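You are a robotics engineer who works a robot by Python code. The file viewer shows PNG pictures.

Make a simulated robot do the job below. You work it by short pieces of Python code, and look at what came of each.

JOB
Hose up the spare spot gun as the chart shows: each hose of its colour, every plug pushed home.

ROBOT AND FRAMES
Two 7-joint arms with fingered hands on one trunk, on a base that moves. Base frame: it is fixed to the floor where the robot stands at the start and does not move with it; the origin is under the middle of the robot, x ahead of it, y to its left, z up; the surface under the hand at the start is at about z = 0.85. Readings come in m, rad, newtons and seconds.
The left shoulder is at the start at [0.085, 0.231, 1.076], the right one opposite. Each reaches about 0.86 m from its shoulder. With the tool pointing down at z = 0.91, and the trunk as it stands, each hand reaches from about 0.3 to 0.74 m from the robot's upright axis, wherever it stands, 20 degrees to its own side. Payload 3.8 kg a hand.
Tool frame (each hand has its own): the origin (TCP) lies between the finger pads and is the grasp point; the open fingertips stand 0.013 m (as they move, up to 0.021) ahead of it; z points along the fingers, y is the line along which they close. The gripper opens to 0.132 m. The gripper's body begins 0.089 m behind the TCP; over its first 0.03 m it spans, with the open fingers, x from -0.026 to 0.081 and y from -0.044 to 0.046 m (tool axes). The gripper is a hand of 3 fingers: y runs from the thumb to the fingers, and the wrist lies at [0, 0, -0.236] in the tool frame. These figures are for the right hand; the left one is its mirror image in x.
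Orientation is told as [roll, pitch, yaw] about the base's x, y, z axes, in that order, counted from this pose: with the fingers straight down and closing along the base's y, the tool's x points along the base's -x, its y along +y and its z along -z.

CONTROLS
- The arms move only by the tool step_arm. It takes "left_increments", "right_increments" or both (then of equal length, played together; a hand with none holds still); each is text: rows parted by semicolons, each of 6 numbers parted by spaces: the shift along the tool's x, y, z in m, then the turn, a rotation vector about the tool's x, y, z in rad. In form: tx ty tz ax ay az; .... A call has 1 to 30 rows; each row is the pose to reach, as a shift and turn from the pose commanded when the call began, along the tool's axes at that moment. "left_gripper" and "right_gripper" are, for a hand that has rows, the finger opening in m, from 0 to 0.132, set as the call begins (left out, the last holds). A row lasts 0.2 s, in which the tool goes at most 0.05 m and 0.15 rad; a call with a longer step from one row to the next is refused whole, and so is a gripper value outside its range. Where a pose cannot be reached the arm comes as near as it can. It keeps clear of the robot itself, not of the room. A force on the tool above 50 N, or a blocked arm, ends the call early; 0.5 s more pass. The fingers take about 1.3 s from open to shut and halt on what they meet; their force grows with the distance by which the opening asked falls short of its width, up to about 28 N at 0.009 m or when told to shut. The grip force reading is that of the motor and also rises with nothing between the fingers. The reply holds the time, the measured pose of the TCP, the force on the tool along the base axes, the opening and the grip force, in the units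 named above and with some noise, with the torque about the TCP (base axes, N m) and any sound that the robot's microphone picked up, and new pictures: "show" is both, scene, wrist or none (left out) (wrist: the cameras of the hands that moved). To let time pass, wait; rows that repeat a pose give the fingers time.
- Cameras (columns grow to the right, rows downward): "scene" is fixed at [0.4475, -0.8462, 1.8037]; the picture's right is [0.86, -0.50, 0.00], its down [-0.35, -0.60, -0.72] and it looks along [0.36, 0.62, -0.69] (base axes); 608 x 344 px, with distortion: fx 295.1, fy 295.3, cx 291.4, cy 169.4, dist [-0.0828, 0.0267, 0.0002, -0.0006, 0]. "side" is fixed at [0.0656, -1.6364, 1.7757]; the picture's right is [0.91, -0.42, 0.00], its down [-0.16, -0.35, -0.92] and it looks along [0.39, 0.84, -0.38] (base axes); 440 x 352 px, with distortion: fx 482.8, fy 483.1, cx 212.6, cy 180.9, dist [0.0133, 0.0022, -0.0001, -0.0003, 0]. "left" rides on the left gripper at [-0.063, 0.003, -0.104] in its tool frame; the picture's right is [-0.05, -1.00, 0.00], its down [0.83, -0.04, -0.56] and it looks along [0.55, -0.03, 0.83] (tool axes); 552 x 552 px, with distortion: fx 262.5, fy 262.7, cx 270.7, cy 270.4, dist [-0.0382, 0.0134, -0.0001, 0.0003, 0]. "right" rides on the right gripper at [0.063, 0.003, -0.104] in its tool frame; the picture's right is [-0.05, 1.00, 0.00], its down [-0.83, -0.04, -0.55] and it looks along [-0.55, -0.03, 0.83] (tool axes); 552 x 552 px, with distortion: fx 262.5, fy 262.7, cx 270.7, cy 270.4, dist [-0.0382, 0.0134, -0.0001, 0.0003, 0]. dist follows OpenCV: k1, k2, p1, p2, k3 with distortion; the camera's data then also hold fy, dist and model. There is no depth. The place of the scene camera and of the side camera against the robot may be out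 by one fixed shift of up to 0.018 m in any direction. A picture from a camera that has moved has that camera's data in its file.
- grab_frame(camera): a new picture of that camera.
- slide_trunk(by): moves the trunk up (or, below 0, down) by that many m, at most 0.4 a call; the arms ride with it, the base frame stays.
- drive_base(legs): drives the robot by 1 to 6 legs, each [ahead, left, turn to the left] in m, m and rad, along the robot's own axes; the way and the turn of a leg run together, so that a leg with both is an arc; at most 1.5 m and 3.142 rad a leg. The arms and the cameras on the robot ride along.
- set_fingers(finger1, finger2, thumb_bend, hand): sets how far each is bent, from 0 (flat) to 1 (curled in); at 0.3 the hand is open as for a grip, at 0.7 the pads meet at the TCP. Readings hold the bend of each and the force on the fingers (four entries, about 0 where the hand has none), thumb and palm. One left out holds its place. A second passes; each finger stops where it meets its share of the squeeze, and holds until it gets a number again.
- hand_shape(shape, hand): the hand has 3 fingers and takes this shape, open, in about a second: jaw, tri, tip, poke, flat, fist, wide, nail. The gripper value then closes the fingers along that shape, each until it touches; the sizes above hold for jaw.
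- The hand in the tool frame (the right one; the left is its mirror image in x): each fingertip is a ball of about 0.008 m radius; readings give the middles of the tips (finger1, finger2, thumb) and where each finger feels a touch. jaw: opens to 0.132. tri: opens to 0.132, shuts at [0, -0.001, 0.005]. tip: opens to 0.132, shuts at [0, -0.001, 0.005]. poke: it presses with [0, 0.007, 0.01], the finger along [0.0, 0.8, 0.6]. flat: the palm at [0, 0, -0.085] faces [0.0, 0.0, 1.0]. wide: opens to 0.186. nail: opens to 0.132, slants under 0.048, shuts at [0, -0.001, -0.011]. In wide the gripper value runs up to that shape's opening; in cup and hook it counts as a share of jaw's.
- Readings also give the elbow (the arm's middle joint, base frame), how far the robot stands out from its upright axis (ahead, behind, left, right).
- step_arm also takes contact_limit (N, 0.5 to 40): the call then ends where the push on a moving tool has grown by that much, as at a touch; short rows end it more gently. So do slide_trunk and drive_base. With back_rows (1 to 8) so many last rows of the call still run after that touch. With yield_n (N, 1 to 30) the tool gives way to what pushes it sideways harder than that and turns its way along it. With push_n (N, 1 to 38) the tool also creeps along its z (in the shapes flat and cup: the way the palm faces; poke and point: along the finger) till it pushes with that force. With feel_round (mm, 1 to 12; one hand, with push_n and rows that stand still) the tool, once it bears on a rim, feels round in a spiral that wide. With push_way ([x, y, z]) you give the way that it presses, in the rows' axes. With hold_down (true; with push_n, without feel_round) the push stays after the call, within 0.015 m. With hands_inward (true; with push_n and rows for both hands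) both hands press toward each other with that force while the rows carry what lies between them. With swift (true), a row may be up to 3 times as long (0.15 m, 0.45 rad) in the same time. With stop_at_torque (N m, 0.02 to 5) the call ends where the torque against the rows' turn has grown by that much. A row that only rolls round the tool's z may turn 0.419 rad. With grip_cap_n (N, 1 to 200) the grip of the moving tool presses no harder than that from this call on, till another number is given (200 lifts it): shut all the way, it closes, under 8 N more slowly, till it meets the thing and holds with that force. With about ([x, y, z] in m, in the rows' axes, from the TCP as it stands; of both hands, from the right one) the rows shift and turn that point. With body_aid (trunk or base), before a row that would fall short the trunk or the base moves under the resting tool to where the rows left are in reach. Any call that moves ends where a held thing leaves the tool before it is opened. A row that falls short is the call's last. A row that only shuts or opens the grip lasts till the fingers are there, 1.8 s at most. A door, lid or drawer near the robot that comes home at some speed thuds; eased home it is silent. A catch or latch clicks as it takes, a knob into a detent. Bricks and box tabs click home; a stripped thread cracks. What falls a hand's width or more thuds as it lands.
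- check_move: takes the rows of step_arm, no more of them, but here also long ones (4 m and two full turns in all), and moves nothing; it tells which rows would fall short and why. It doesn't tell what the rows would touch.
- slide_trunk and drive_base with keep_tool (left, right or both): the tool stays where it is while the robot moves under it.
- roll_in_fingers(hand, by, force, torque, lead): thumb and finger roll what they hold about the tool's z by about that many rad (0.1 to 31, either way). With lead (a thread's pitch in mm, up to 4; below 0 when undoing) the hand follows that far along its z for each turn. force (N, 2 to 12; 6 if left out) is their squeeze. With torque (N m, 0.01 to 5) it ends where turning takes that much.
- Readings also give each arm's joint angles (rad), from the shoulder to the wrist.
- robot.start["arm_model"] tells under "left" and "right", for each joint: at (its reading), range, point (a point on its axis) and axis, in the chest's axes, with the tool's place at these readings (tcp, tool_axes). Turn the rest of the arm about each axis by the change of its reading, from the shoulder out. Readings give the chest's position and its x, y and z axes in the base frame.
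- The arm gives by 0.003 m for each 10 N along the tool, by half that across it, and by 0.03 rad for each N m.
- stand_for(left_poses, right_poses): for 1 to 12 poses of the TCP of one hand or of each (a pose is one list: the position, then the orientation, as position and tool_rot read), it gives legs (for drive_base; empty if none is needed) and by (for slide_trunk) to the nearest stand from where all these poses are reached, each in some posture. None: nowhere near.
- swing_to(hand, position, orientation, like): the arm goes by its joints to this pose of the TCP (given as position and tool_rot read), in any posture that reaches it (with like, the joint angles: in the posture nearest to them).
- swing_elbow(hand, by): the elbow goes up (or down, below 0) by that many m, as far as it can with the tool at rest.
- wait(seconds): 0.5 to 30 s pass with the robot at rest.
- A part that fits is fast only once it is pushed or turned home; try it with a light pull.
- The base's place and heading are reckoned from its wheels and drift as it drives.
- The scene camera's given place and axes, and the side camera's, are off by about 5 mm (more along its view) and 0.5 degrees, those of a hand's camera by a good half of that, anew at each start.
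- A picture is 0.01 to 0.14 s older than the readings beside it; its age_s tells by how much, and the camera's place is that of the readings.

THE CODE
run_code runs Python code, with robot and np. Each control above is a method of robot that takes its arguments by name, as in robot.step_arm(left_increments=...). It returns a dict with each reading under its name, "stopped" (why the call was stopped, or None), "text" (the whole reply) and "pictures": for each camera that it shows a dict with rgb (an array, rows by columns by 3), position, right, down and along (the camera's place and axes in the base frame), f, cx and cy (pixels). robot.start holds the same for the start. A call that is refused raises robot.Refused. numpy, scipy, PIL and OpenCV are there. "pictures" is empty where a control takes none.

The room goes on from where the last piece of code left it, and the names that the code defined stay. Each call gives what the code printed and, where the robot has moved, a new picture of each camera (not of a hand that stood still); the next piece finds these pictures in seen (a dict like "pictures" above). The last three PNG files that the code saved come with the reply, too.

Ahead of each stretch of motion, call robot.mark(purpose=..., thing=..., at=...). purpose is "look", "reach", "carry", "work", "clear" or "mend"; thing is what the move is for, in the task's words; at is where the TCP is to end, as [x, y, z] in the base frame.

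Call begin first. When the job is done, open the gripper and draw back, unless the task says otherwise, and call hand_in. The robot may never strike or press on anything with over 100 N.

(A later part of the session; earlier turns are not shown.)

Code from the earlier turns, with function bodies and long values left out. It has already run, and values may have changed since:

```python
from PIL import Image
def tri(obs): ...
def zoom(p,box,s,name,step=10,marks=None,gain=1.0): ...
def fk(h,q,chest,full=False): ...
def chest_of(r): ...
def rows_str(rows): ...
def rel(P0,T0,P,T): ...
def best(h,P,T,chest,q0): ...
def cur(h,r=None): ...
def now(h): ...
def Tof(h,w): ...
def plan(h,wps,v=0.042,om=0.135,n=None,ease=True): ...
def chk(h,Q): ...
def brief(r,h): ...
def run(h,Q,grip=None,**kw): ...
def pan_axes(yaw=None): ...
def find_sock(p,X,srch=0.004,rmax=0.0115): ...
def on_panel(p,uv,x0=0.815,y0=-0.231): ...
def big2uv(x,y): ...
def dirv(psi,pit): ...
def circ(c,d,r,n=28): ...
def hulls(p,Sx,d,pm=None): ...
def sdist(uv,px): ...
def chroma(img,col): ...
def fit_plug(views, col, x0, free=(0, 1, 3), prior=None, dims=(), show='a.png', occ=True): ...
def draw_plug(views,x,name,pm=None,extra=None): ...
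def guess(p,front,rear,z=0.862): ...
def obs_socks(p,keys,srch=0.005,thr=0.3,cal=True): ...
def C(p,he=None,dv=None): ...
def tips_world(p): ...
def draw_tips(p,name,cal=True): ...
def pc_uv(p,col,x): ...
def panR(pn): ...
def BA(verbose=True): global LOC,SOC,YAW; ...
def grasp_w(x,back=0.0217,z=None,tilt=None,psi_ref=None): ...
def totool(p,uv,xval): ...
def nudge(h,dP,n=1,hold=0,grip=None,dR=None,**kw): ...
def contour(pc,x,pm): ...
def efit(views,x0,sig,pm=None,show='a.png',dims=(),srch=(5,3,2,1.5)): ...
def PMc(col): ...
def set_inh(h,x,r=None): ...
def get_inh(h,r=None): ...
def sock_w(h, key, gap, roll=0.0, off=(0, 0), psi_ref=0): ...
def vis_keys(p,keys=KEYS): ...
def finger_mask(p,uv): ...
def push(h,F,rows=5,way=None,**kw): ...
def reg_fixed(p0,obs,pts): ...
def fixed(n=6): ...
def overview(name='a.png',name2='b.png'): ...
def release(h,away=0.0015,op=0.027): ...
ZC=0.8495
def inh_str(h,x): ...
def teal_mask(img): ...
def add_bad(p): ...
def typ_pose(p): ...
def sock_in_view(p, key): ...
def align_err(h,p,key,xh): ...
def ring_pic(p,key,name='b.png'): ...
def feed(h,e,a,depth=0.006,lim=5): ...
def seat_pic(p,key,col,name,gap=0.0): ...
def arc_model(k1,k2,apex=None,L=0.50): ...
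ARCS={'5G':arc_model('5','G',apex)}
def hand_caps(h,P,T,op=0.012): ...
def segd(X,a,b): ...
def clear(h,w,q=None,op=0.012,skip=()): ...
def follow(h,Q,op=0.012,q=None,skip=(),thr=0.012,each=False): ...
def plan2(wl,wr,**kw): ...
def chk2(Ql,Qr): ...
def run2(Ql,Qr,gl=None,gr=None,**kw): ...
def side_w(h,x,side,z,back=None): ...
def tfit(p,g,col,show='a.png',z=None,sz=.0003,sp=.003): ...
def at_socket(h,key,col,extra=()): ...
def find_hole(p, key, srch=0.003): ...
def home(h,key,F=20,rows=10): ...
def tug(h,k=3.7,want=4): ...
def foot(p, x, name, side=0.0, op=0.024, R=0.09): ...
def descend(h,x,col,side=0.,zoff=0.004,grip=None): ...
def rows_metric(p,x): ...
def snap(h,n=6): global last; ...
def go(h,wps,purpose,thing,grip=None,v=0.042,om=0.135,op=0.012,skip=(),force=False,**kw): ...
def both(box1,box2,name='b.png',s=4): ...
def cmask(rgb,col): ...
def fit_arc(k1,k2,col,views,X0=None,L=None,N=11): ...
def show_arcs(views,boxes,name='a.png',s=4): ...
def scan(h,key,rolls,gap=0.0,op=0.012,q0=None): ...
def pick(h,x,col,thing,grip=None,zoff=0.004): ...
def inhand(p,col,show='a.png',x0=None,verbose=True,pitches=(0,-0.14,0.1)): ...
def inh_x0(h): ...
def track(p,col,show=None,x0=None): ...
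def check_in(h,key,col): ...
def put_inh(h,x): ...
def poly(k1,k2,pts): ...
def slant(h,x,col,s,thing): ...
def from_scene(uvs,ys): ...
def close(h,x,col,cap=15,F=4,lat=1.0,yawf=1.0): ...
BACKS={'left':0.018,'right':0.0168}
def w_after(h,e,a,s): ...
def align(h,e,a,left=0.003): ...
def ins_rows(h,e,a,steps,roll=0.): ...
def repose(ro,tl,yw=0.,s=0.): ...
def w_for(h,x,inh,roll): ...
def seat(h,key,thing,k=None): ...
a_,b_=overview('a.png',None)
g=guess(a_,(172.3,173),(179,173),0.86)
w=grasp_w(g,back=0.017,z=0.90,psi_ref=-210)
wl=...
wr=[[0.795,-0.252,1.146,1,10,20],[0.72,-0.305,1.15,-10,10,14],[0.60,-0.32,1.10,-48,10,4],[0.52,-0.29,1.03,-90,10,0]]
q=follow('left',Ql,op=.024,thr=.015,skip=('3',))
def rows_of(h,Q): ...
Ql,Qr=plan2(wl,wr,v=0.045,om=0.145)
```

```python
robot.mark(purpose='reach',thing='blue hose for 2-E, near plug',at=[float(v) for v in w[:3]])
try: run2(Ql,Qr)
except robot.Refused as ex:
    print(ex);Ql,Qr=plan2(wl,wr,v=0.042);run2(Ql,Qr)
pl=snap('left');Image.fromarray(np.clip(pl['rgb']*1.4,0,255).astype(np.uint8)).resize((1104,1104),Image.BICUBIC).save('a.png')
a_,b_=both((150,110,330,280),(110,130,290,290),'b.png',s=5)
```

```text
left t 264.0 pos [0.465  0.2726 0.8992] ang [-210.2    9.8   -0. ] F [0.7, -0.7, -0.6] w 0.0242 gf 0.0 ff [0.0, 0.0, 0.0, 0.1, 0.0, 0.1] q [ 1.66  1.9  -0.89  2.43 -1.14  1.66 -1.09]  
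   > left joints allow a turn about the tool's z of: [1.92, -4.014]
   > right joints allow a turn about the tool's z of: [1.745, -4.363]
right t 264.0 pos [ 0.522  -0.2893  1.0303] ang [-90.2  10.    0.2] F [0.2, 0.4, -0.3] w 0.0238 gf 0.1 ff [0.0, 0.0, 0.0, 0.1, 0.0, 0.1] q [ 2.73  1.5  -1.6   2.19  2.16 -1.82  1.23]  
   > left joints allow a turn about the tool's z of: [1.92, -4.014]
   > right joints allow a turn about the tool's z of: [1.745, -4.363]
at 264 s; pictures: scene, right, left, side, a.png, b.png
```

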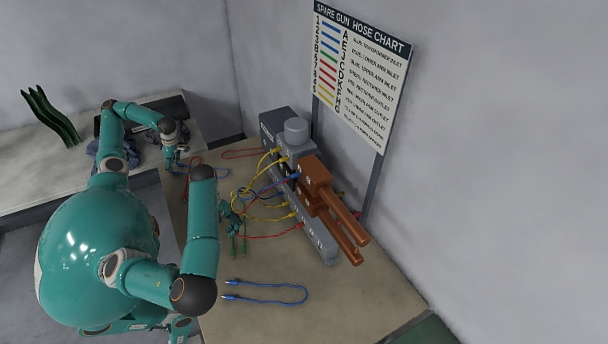

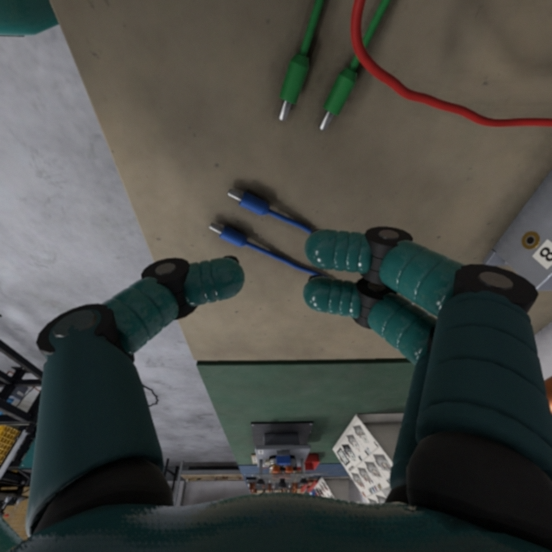

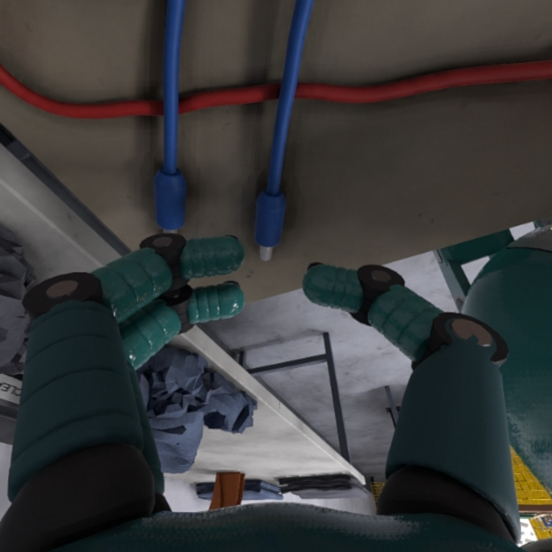

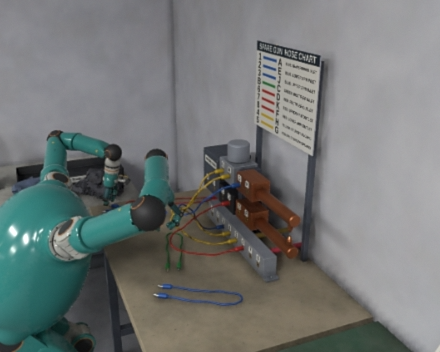

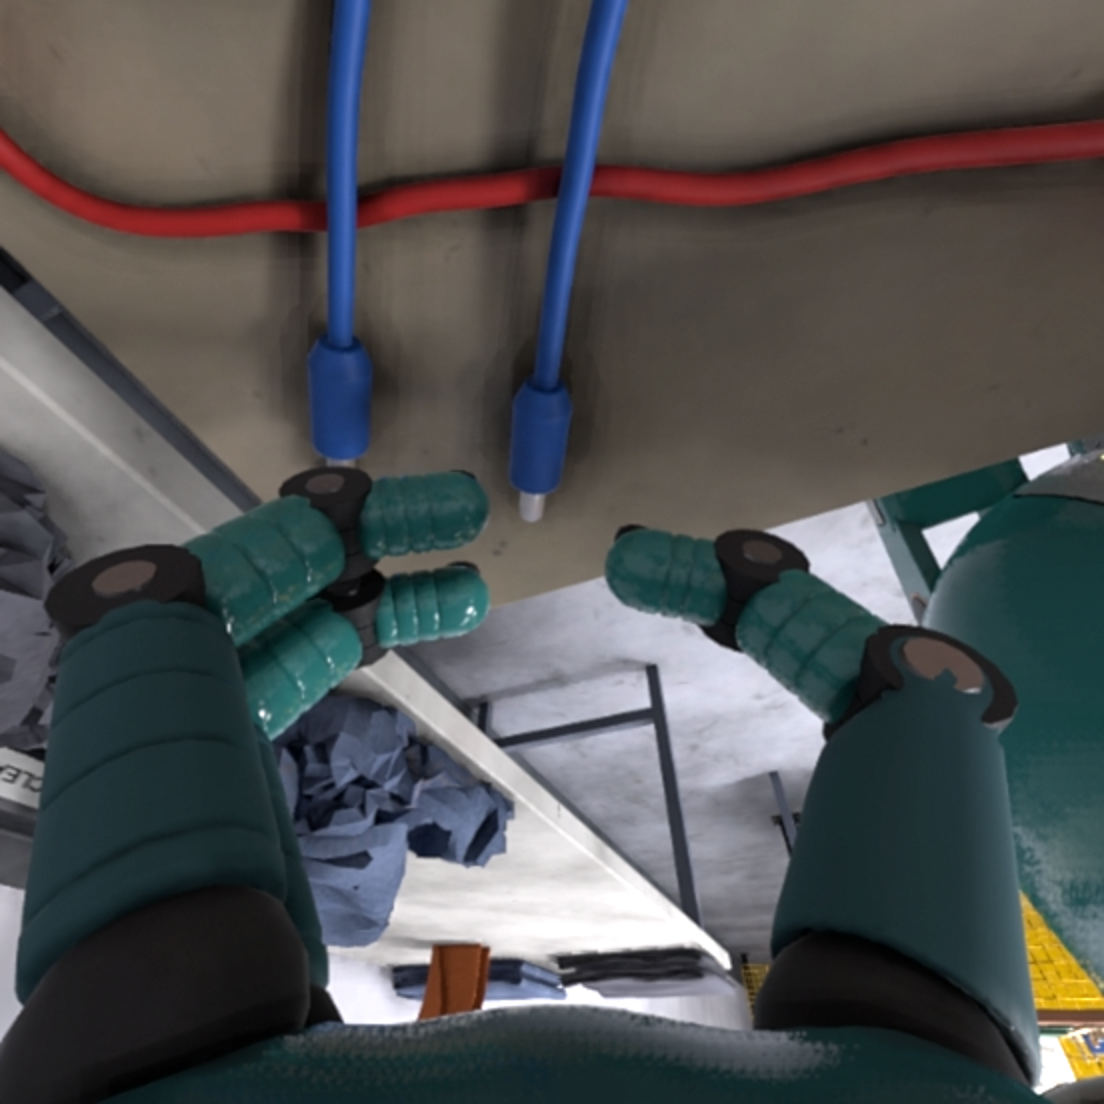

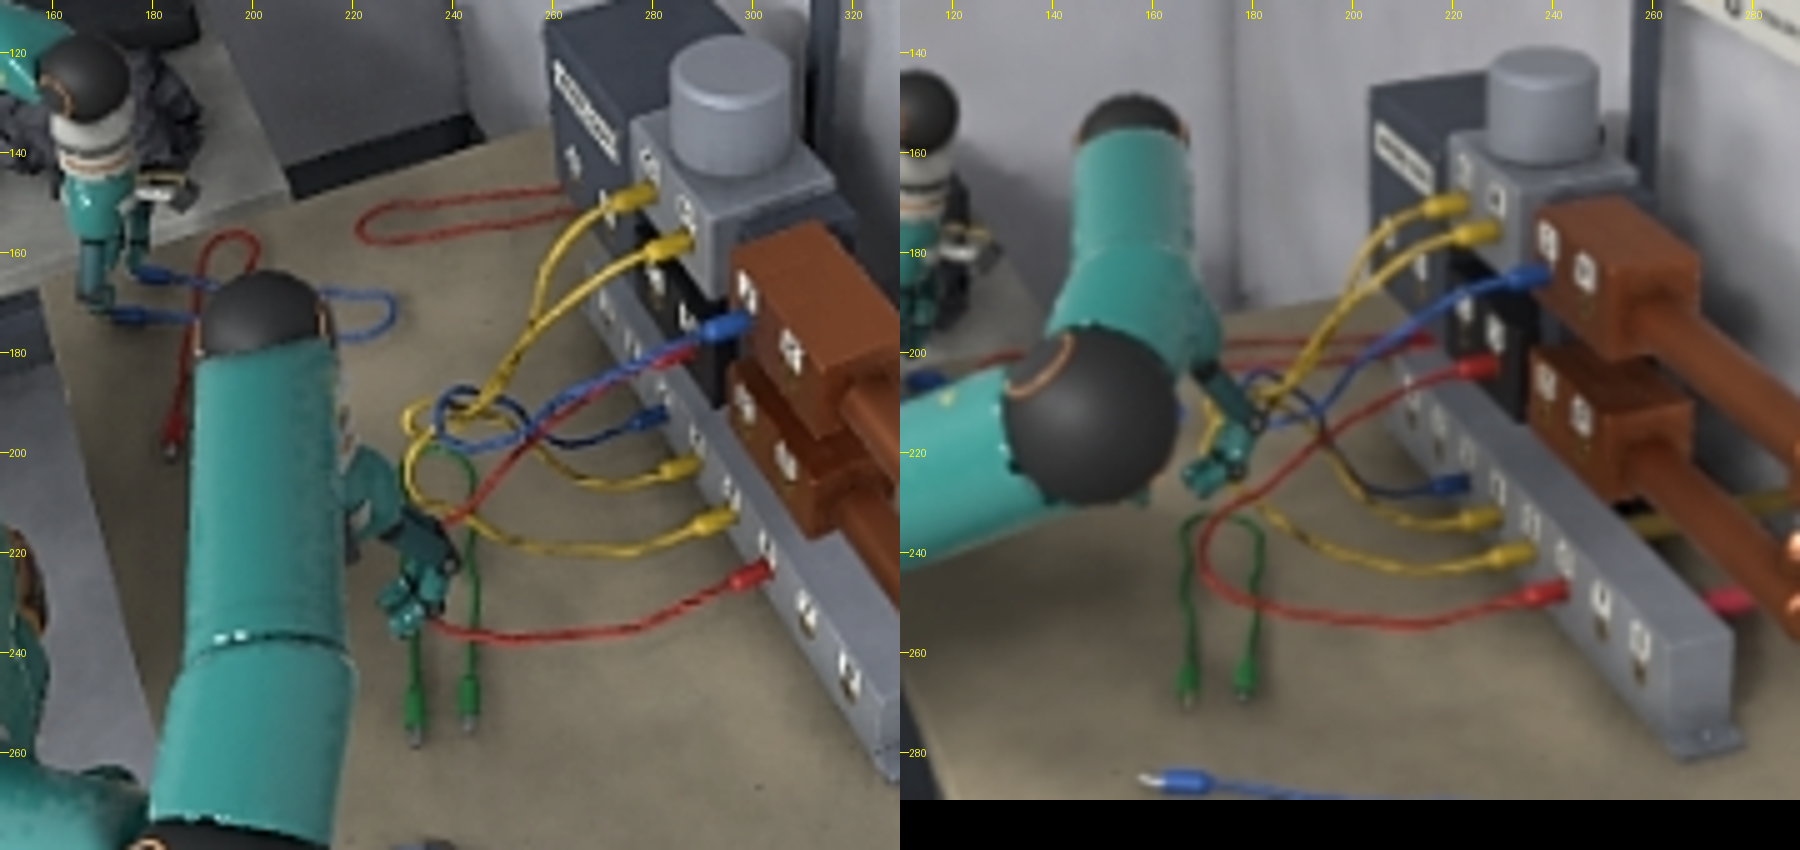

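```python
pc=C(pl)
xb=tfit(pl,guess(pc,(267,240),(272,198),0.862),'blue',show='a.png',sz=0.0007,sp=0.05);print(xb,np.degrees(xb[3:]),efit.rms,efit.n)
xt=tfit(pl,guess(pc,(170,224),(170,177),0.862),'blue',show=None,sz=0.0007,sp=0.05);print(xt,np.degrees(xt[3:]),efit.rms,efit.n)
d=dirv(xb[3],0);lf=np.array([-d[1],d[0],0])
for nm,X in (('twin shoulder',xt[:3]),('twin rear',xt[:3]-dirv(xt[3],0)*.025)): print(nm,((X-xb[:3])@d).round(4),((X-xb[:3])@lf).round(4))
```

```text
[ 0.4527  0.2818  0.861   2.5703 -0.0628] [147.27    -3.6008] 0.23032501935722338 [60]
[ 0.4887  0.3273  0.8599  2.4117 -0.0461] [138.179  -2.639] 0.21005444404180215 [56]
twin shoulder -0.0056 -0.0577
twin rear -0.0303 -0.0538
at 264 s; pictures: a.png
```

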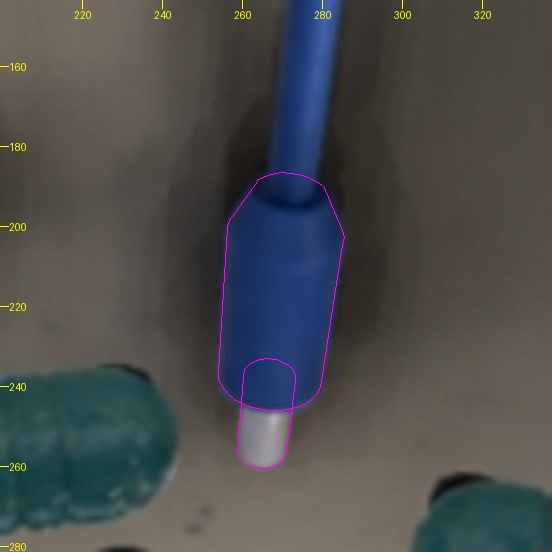

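```python
BACK=0.018
xb2,pl=slant('left',xb,'blue',0.0045,'blue hose for 2-E, near plug')
P_,T_=cur('left');d=dirv(xb2[3],0)
if efit.rms<0.45 and abs((xb2[:3]-P_)@d-BACK)<0.005 and np.linalg.norm(last['left_wrist_force'])<2.5:
    x,pl=close('left',xb2,'blue',lat=0.0,yawf=0.8)
```

```text
left t 265.9 pos [0.4676 0.2683 0.8524] ang [-212.4   10.2    0.2] F [0.6, 0.2, -0.3] w 0.0242 gf 0.0 ff [0.0, 0.1, 0.0, 0.0, 0.0, 0.0] q [ 1.56  1.84 -0.95  2.46 -1.28  1.58 -1.08]  
   > left joints allow a turn about the tool's z of: [1.92, -4.014]
ahead 0.0194 side -0.0041 up 0.0075 yaw -1.1 pitch -3.9 0.3332012351584091 [58]
left t 266.9 pos [0.4666 0.2694 0.8496] ang [-213.3   10.1    0.1] F [0.0, 1.6, 4.2] w 0.0242 gf 0.0 ff [4.1, 0.0, 0.0, 0.0, 0.1, 0.0] q [ 1.54  1.85 -0.96  2.47 -1.29  1.57 -1.1 ]  
   > left joints allow a turn about the tool's z of: [1.92, -4.014]
[[-0.0159, 0.0148, -0.0045], None, None]
left t 268.4 pos [0.4667 0.2697 0.8494] ang [-213.3   10.1    0.1] F [-0.2, 0.5, 1.0] w 0.0113 gf 14.8 ff [6.5, 6.0, 0.0, 0.1, 11.0, 0.1] q [ 1.54  1.85 -0.96  2.47 -1.3   1.57 -1.1 ]  
   > left joints allow a turn about the tool's z of: [1.92, -4.014]
z 0.8491 [[-0.0104, 0.0089, -0.0104], [0.0112, 0.007, -0.0104], [0.0013, -0.0081, -0.0127]] [[-0.0115, 0.0127, -0.0115], [0.0116, 0.0115, -0.0105], [0.0001, -0.0141, -0.0128]]
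in hand: ahead 0.0172 side 0.0024 up 0.0115 yaw 5.6 pitch -4.0 rms 0.24 [33]
rows [320.7 286.1 269.6]
at 268 s; pictures: scene, left, side, a.png, b.png
```

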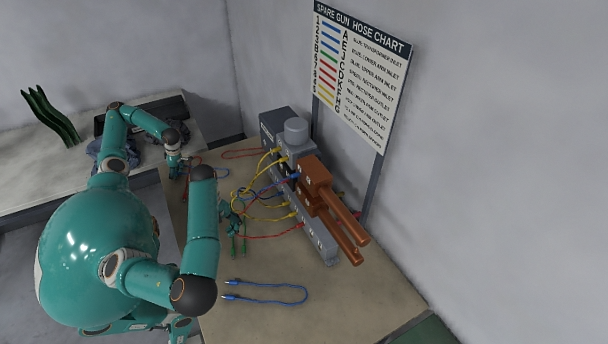

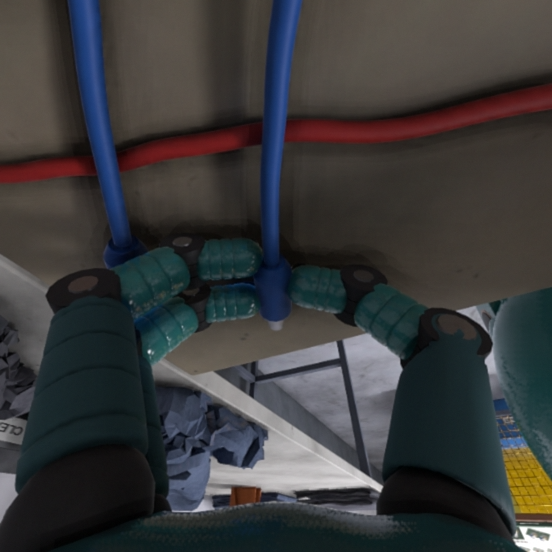

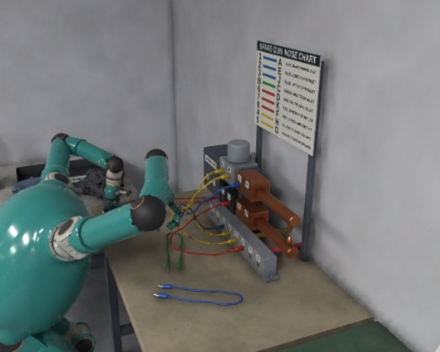

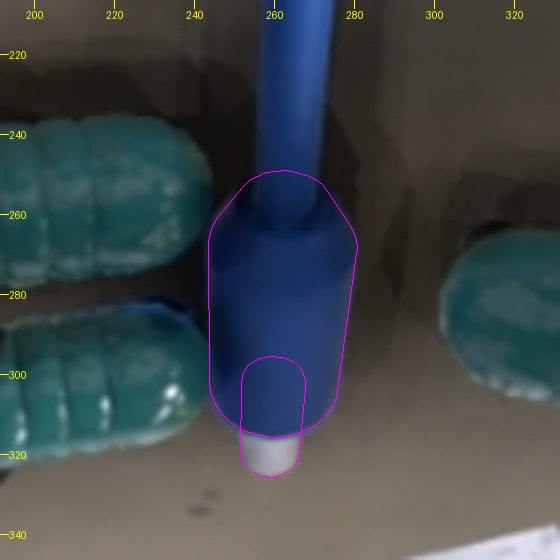

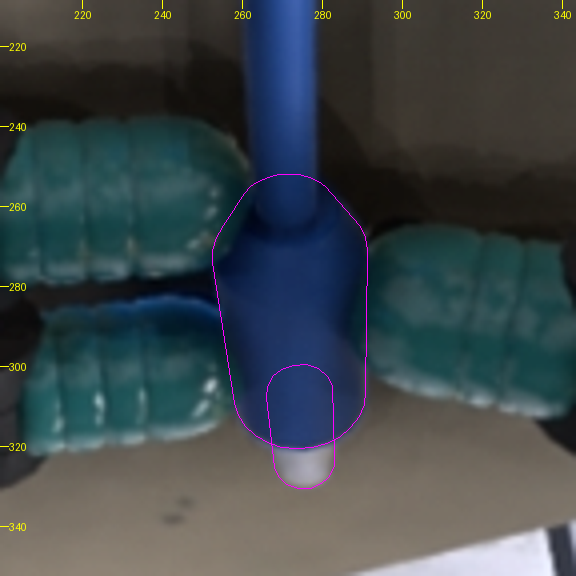

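```python
go('left',[[0.469,0.268,0.885,-212,10,0],[0.505,0.25,1.0,-178,12,0],[0.575,0.23,1.15,-115,30,0],[0.62,0.215,1.29,-62,58,0],[0.635,0.19,1.395,-35,78,0]],'carry','blue hose for 2-E, lifted out of the red hose',v=0.035)
a_,b_=both((110,0,310,260),(40,30,240,290))
pl=snap('left');x=track(pl,'blue')
```

```text
closest: {} q [ 2.94  1.73 -1.32  1.72 -1.19  1.12  1.84] ik err 0.0000
left t 274.5 pos [0.6345 0.1889 1.395 ] ang [-35.2  78.    0.1] F [0.2, -0.1, -0.2] w 0.0091 gf 15.5 ff [5.6, 7.5, 0.0, 0.1, 13.1, 0.0] q [ 2.66  1.71 -0.98  1.72 -1.23  1.18  1.87]  
   > left joints allow a turn about the tool's z of: [4.887, -1.047]
in hand: ahead 0.0170 side 0.0030 up 0.0112 yaw 5.6 pitch -2.2 rms 0.29 [35]
at 278 s; pictures: scene, left, side, b.png
```

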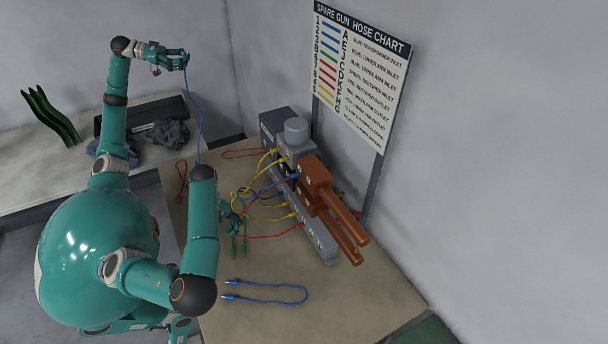

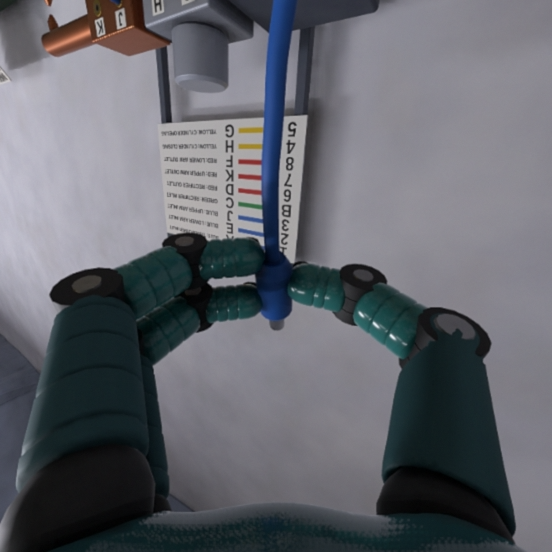

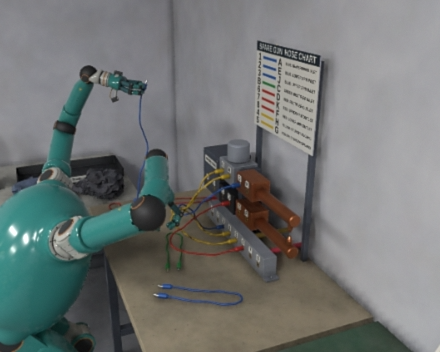

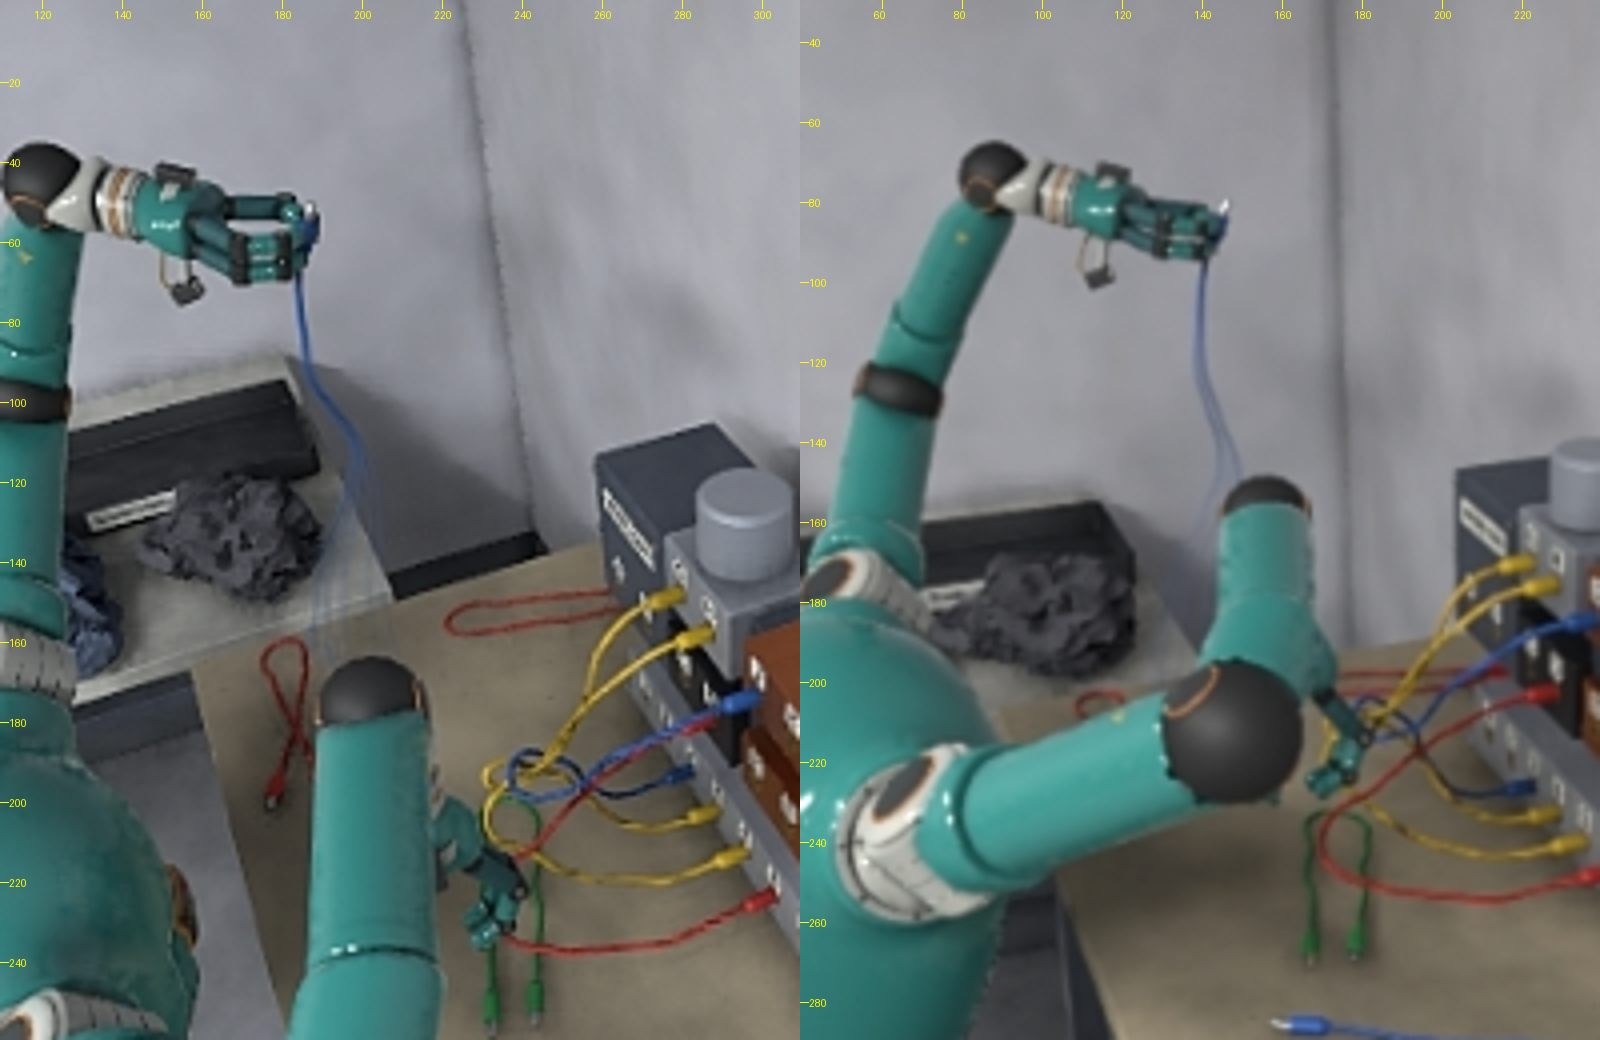

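```python
go('left',[[0.60,0.08,1.40,-40,78,0],[0.55,-0.02,1.39,-46,78,0],[0.505,-0.12,1.365,-52,76,0]],'carry','blue hose for 2-E, lower end to the front of the bench',v=0.028)
f=robot.grab_frame(camera='side')['pictures']['side'];zoom(f,(60,80,260,310),4,'b.png',step=20,gain=1.3)
```

```text
closest: {} q [ 2.89  1.14 -1.02  1.97 -1.52  1.09  2.59] ik err 0.0001
left t 284.2 pos [ 0.5043 -0.1187  1.3653] ang [-51.8  76.1  -0.1] F [-0.6, -0.8, -1.1] w 0.009 gf 14.9 ff [5.6, 7.6, 0.0, 0.0, 12.9, 0.0] q [ 2.72  1.03 -0.77  1.97 -1.62  1.27  2.6 ]  
   > left joints allow a turn about the tool's z of: [5.585, -0.349]
at 284 s; pictures: scene, left, side, b.png
```

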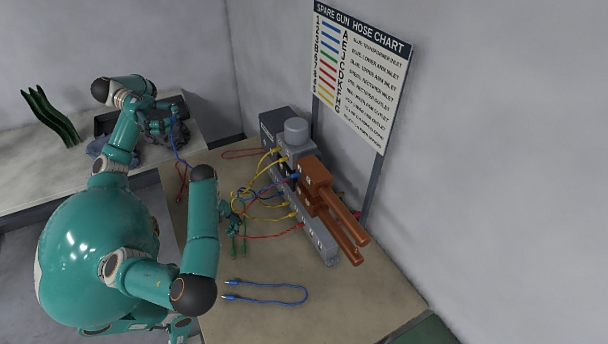

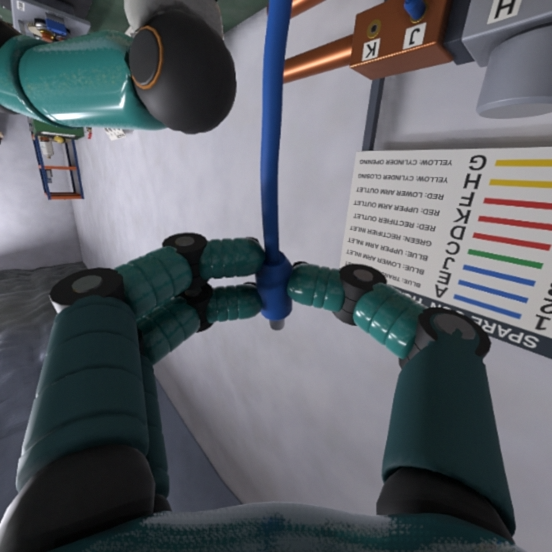

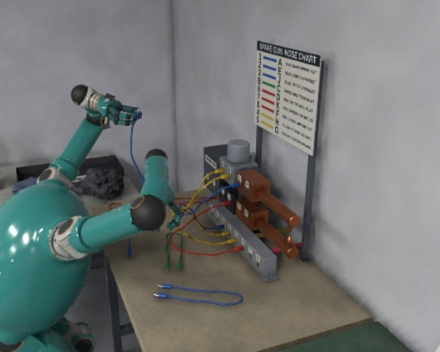

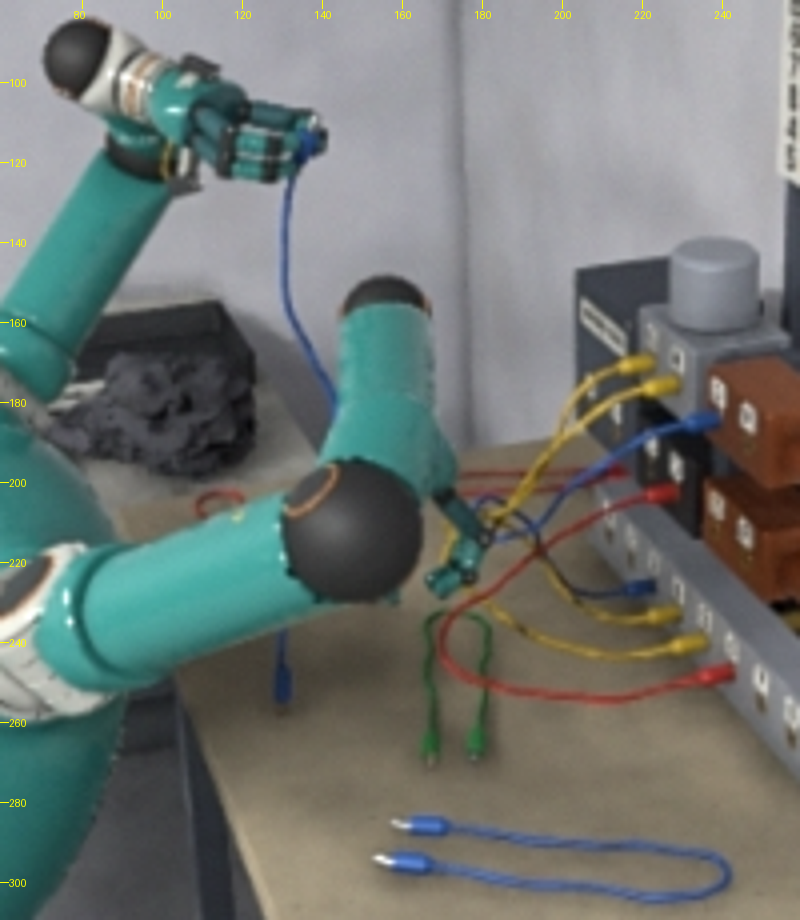

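```python
go('left',[[0.52,-0.085,1.305,-52,67,0],[0.558,-0.005,1.195,-46,48,0],[0.625,0.085,1.08,-36,28,-3],[0.715,0.115,0.98,-22,13,-18]],'carry','blue hose for 2-E, lower end laid on the bench',v=0.03)
a_,b_=both((130,100,330,290),(60,110,260,300))
pl=snap('left');x=track(pl,'blue')
```

```text
closest: {} q [ 2.01  1.29 -1.06  1.65 -1.21  1.49  2.11] ik err 0.0000
left t 289.6 pos [0.7165 0.1144 0.9788] ang [-21.9  12.9 -17.6] F [0.9, -0.1, -0.1] w 0.0091 gf 15.3 ff [5.3, 7.6, 0.0, 0.0, 12.8, 0.0] q [ 2.02  1.28 -1.07  1.64 -1.22  1.49  2.11]  
   > left joints allow a turn about the tool's z of: [5.061, -0.873]
in hand: ahead 0.0174 side 0.0032 up 0.0110 yaw 6.2 pitch -0.8 rms 0.21 [36]
at 290 s; pictures: scene, left, side, b.png
```

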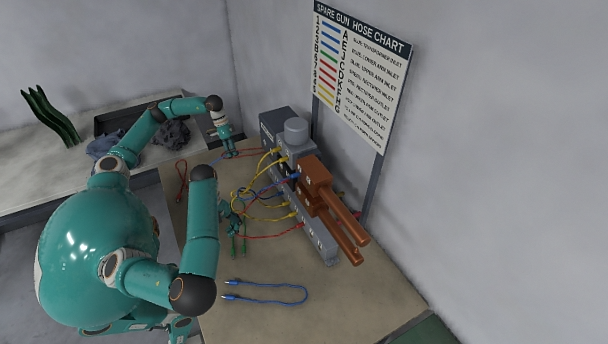

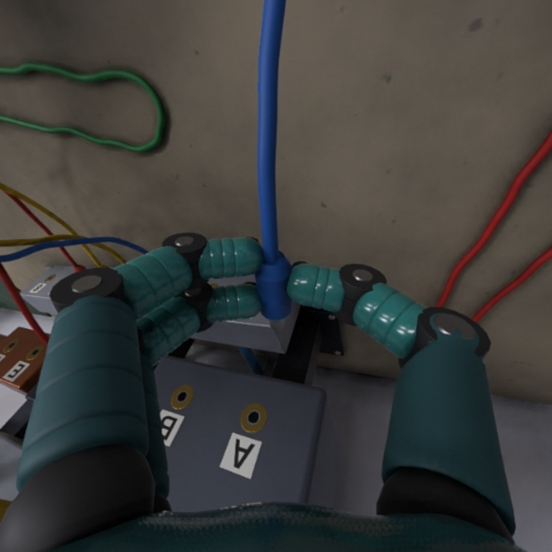

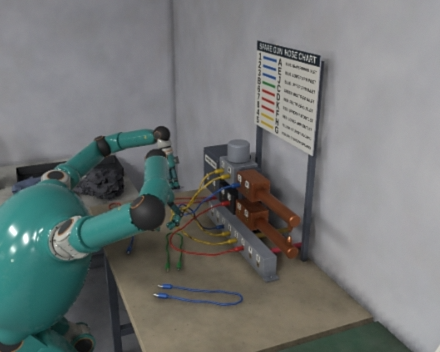

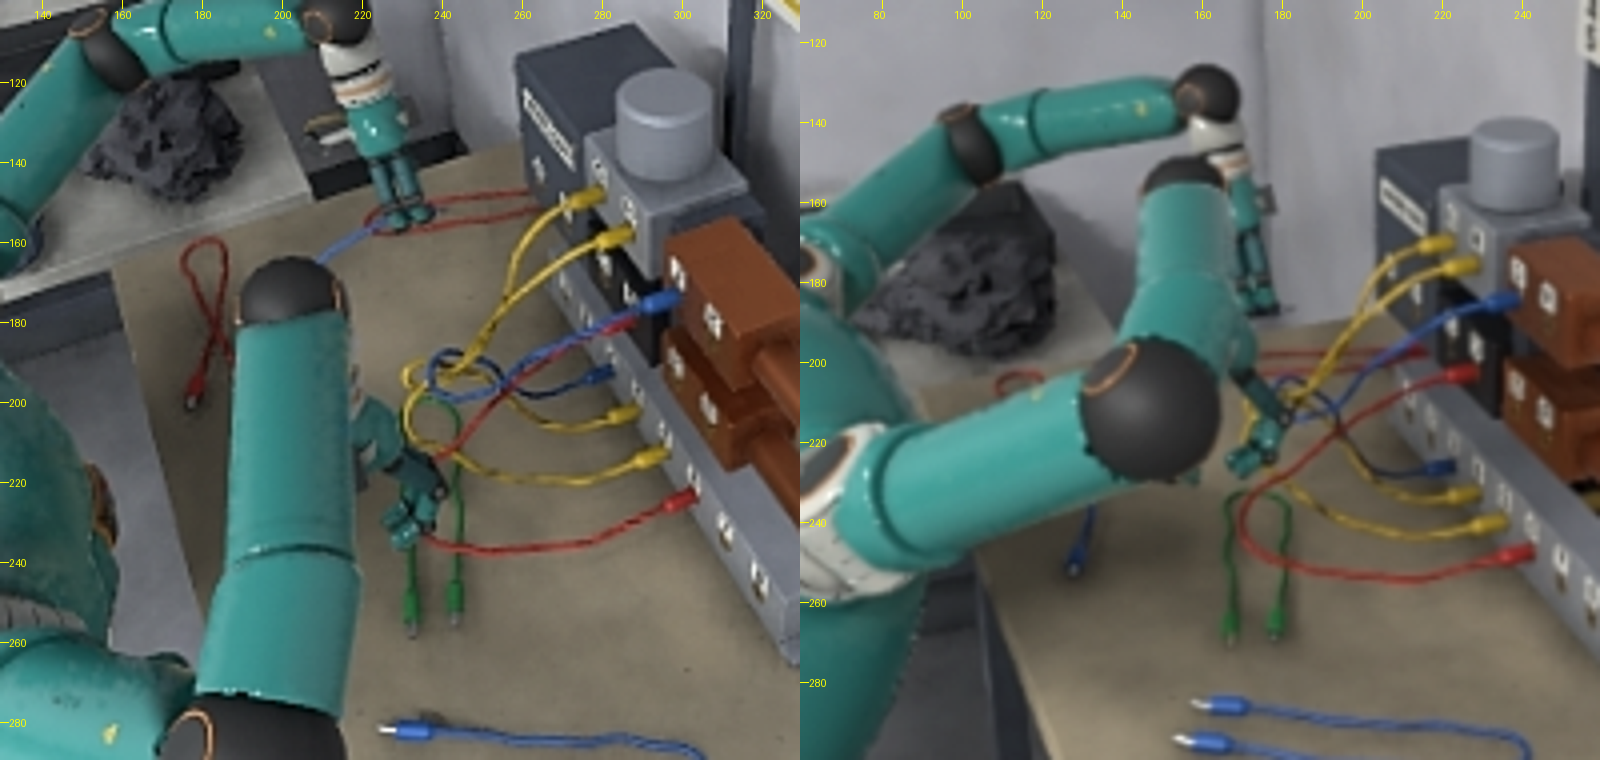

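```python
g=guess(b_,(127.8,251),(130.2,245.5),0.86);print(g,np.degrees(g[3]))
w=grasp_w(g,back=0.017,z=0.905,psi_ref=-110);print(w)
go('right',[[0.485,-0.19,0.99,(w[3]-90)/2,10,0],w],'reach','blue hose for 2-E, free plug',op=0.024,v=0.038)
pr=snap('right');Image.fromarray(np.clip(pr['rgb']*1.4,0,255).astype(np.uint8)).resize((828,828),Image.BICUBIC).save('b.png')
```

```text
[ 0.4482 -0.0799  0.86   -2.0768  0.    ] -118.98988099843959
[   0.4565   -0.065     0.905  -118.9899   10.        0.    ]
closest: {} q [ 2.7   0.73 -1.72  2.15  2.2  -1.25  2.24] ik err 0.0000
right t 292.1 pos [ 0.4533 -0.0639  0.9034] ang [-118.8   10.3   -0.1] F [-0.3, -0.5, 0.4] w 0.0238 gf 0.1 ff [0.0, 0.0, 0.0, 0.0, 0.1, 0.0] q [ 2.6   0.73 -1.62  2.15  2.13 -1.34  2.31]  
   > right joints allow a turn about the tool's z of: [0.873, -5.585]
at 292 s; pictures: scene, right, side, b.png
```

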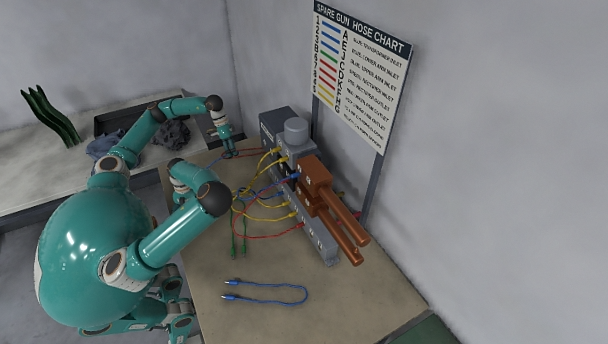

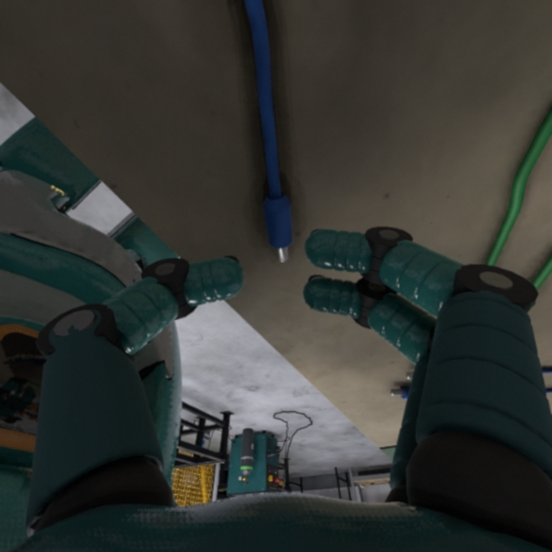

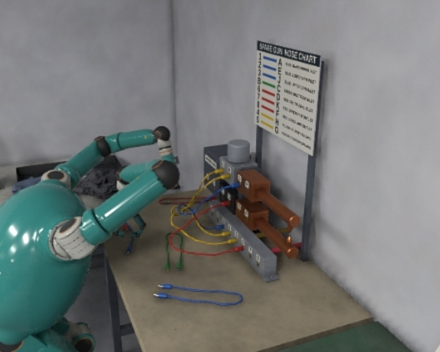

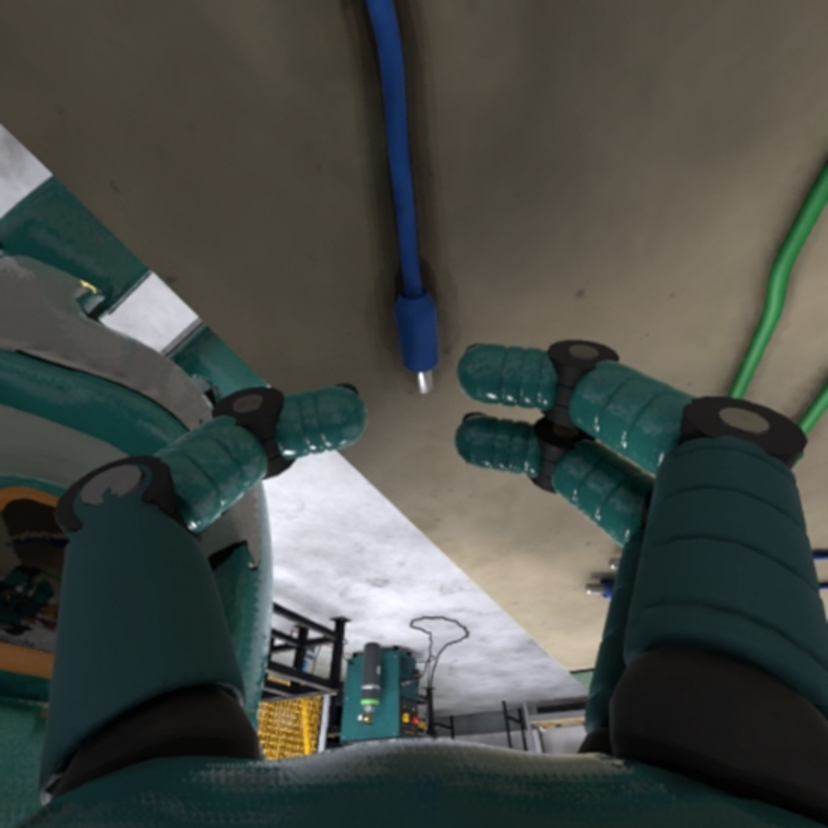

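```python
xf=tfit(pr,guess(C(pr),(281,242),(277,203),0.862),'blue',show=None,sz=0.0007,sp=0.05);print(xf,np.degrees(xf[3:]),efit.rms,efit.n)
BACK=0.0172;BACKS['right']=0.0162
if efit.rms<0.4: x,pr=pick('right',xf,'blue','blue hose for 2-E, free plug')
```

```text
[ 0.4466 -0.0864  0.8594 -2.0164 -0.0103] [-115.5327   -0.5874] 0.245841778007298 [57]
right t 293.5 pos [ 0.4561 -0.0728  0.8532] ang [-115.7    9.8    0. ] F [-0.8, -0.4, 0.4] w 0.0238 gf 0.0 ff [0.0, 0.0, 0.0, 0.0, 0.0, 0.0] q [ 2.53  0.7  -1.7   2.21  2.   -1.24  2.32]  
   > right joints allow a turn about the tool's z of: [0.873, -5.411]
ahead 0.0164 side -0.0008 up 0.0054 yaw 0.2 pitch -1.2 0.3776356206599967 [59]
right t 294.6 pos [ 0.4551 -0.0721  0.8491] ang [-115.4    9.9   -0.1] F [0.2, 0.1, 0.0] w 0.0238 gf 0.1 ff [0.0, 0.0, 0.0, 0.0, 0.1, 0.0] q [ 2.52  0.69 -1.7   2.21  1.98 -1.24  2.32]  
   > right joints allow a turn about the tool's z of: [0.873, -5.411]
None
right t 295.4 pos [ 0.4557 -0.0724  0.8492] ang [-115.5    9.7    0.2] F [0.7, -1.6, 3.3] w 0.0247 gf 0.0 ff [4.4, 0.0, 0.0, 0.0, 0.1, 0.1] q [ 2.52  0.69 -1.71  2.21  1.98 -1.24  2.32]  
   > right joints allow a turn about the tool's z of: [0.873, -5.411]
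[[0.0161, 0.0153, -0.0046], None, None]
right t 297.0 pos [ 0.4564 -0.0724  0.8477] ang [-115.3    9.7    0. ] F [0.5, 0.0, 3.3] w 0.0109 gf 14.9 ff [8.1, 6.2, 0.0, 0.0, 11.7, 0.0] q [ 2.52  0.69 -1.71  2.21  1.98 -1.23  2.32]  
   > right joints allow a turn about the tool's z of: [0.873, -5.411]
z 0.8480 [[0.0123, 0.0086, -0.0087], [-0.0111, 0.0069, -0.0102], [-0.0004, -0.008, -0.0124]] [[0.0129, 0.0126, -0.012], [-0.0119, 0.0129, -0.0111], [-0.0005, -0.0145, -0.0128]]
in hand: ahead 0.0171 side 0.0000 up 0.0113 yaw -1.7 pitch -0.3 rms 0.22 [35]
rows [315.5 276.  258.7]
at 297 s; pictures: scene, right, side, a.png, b.png
```

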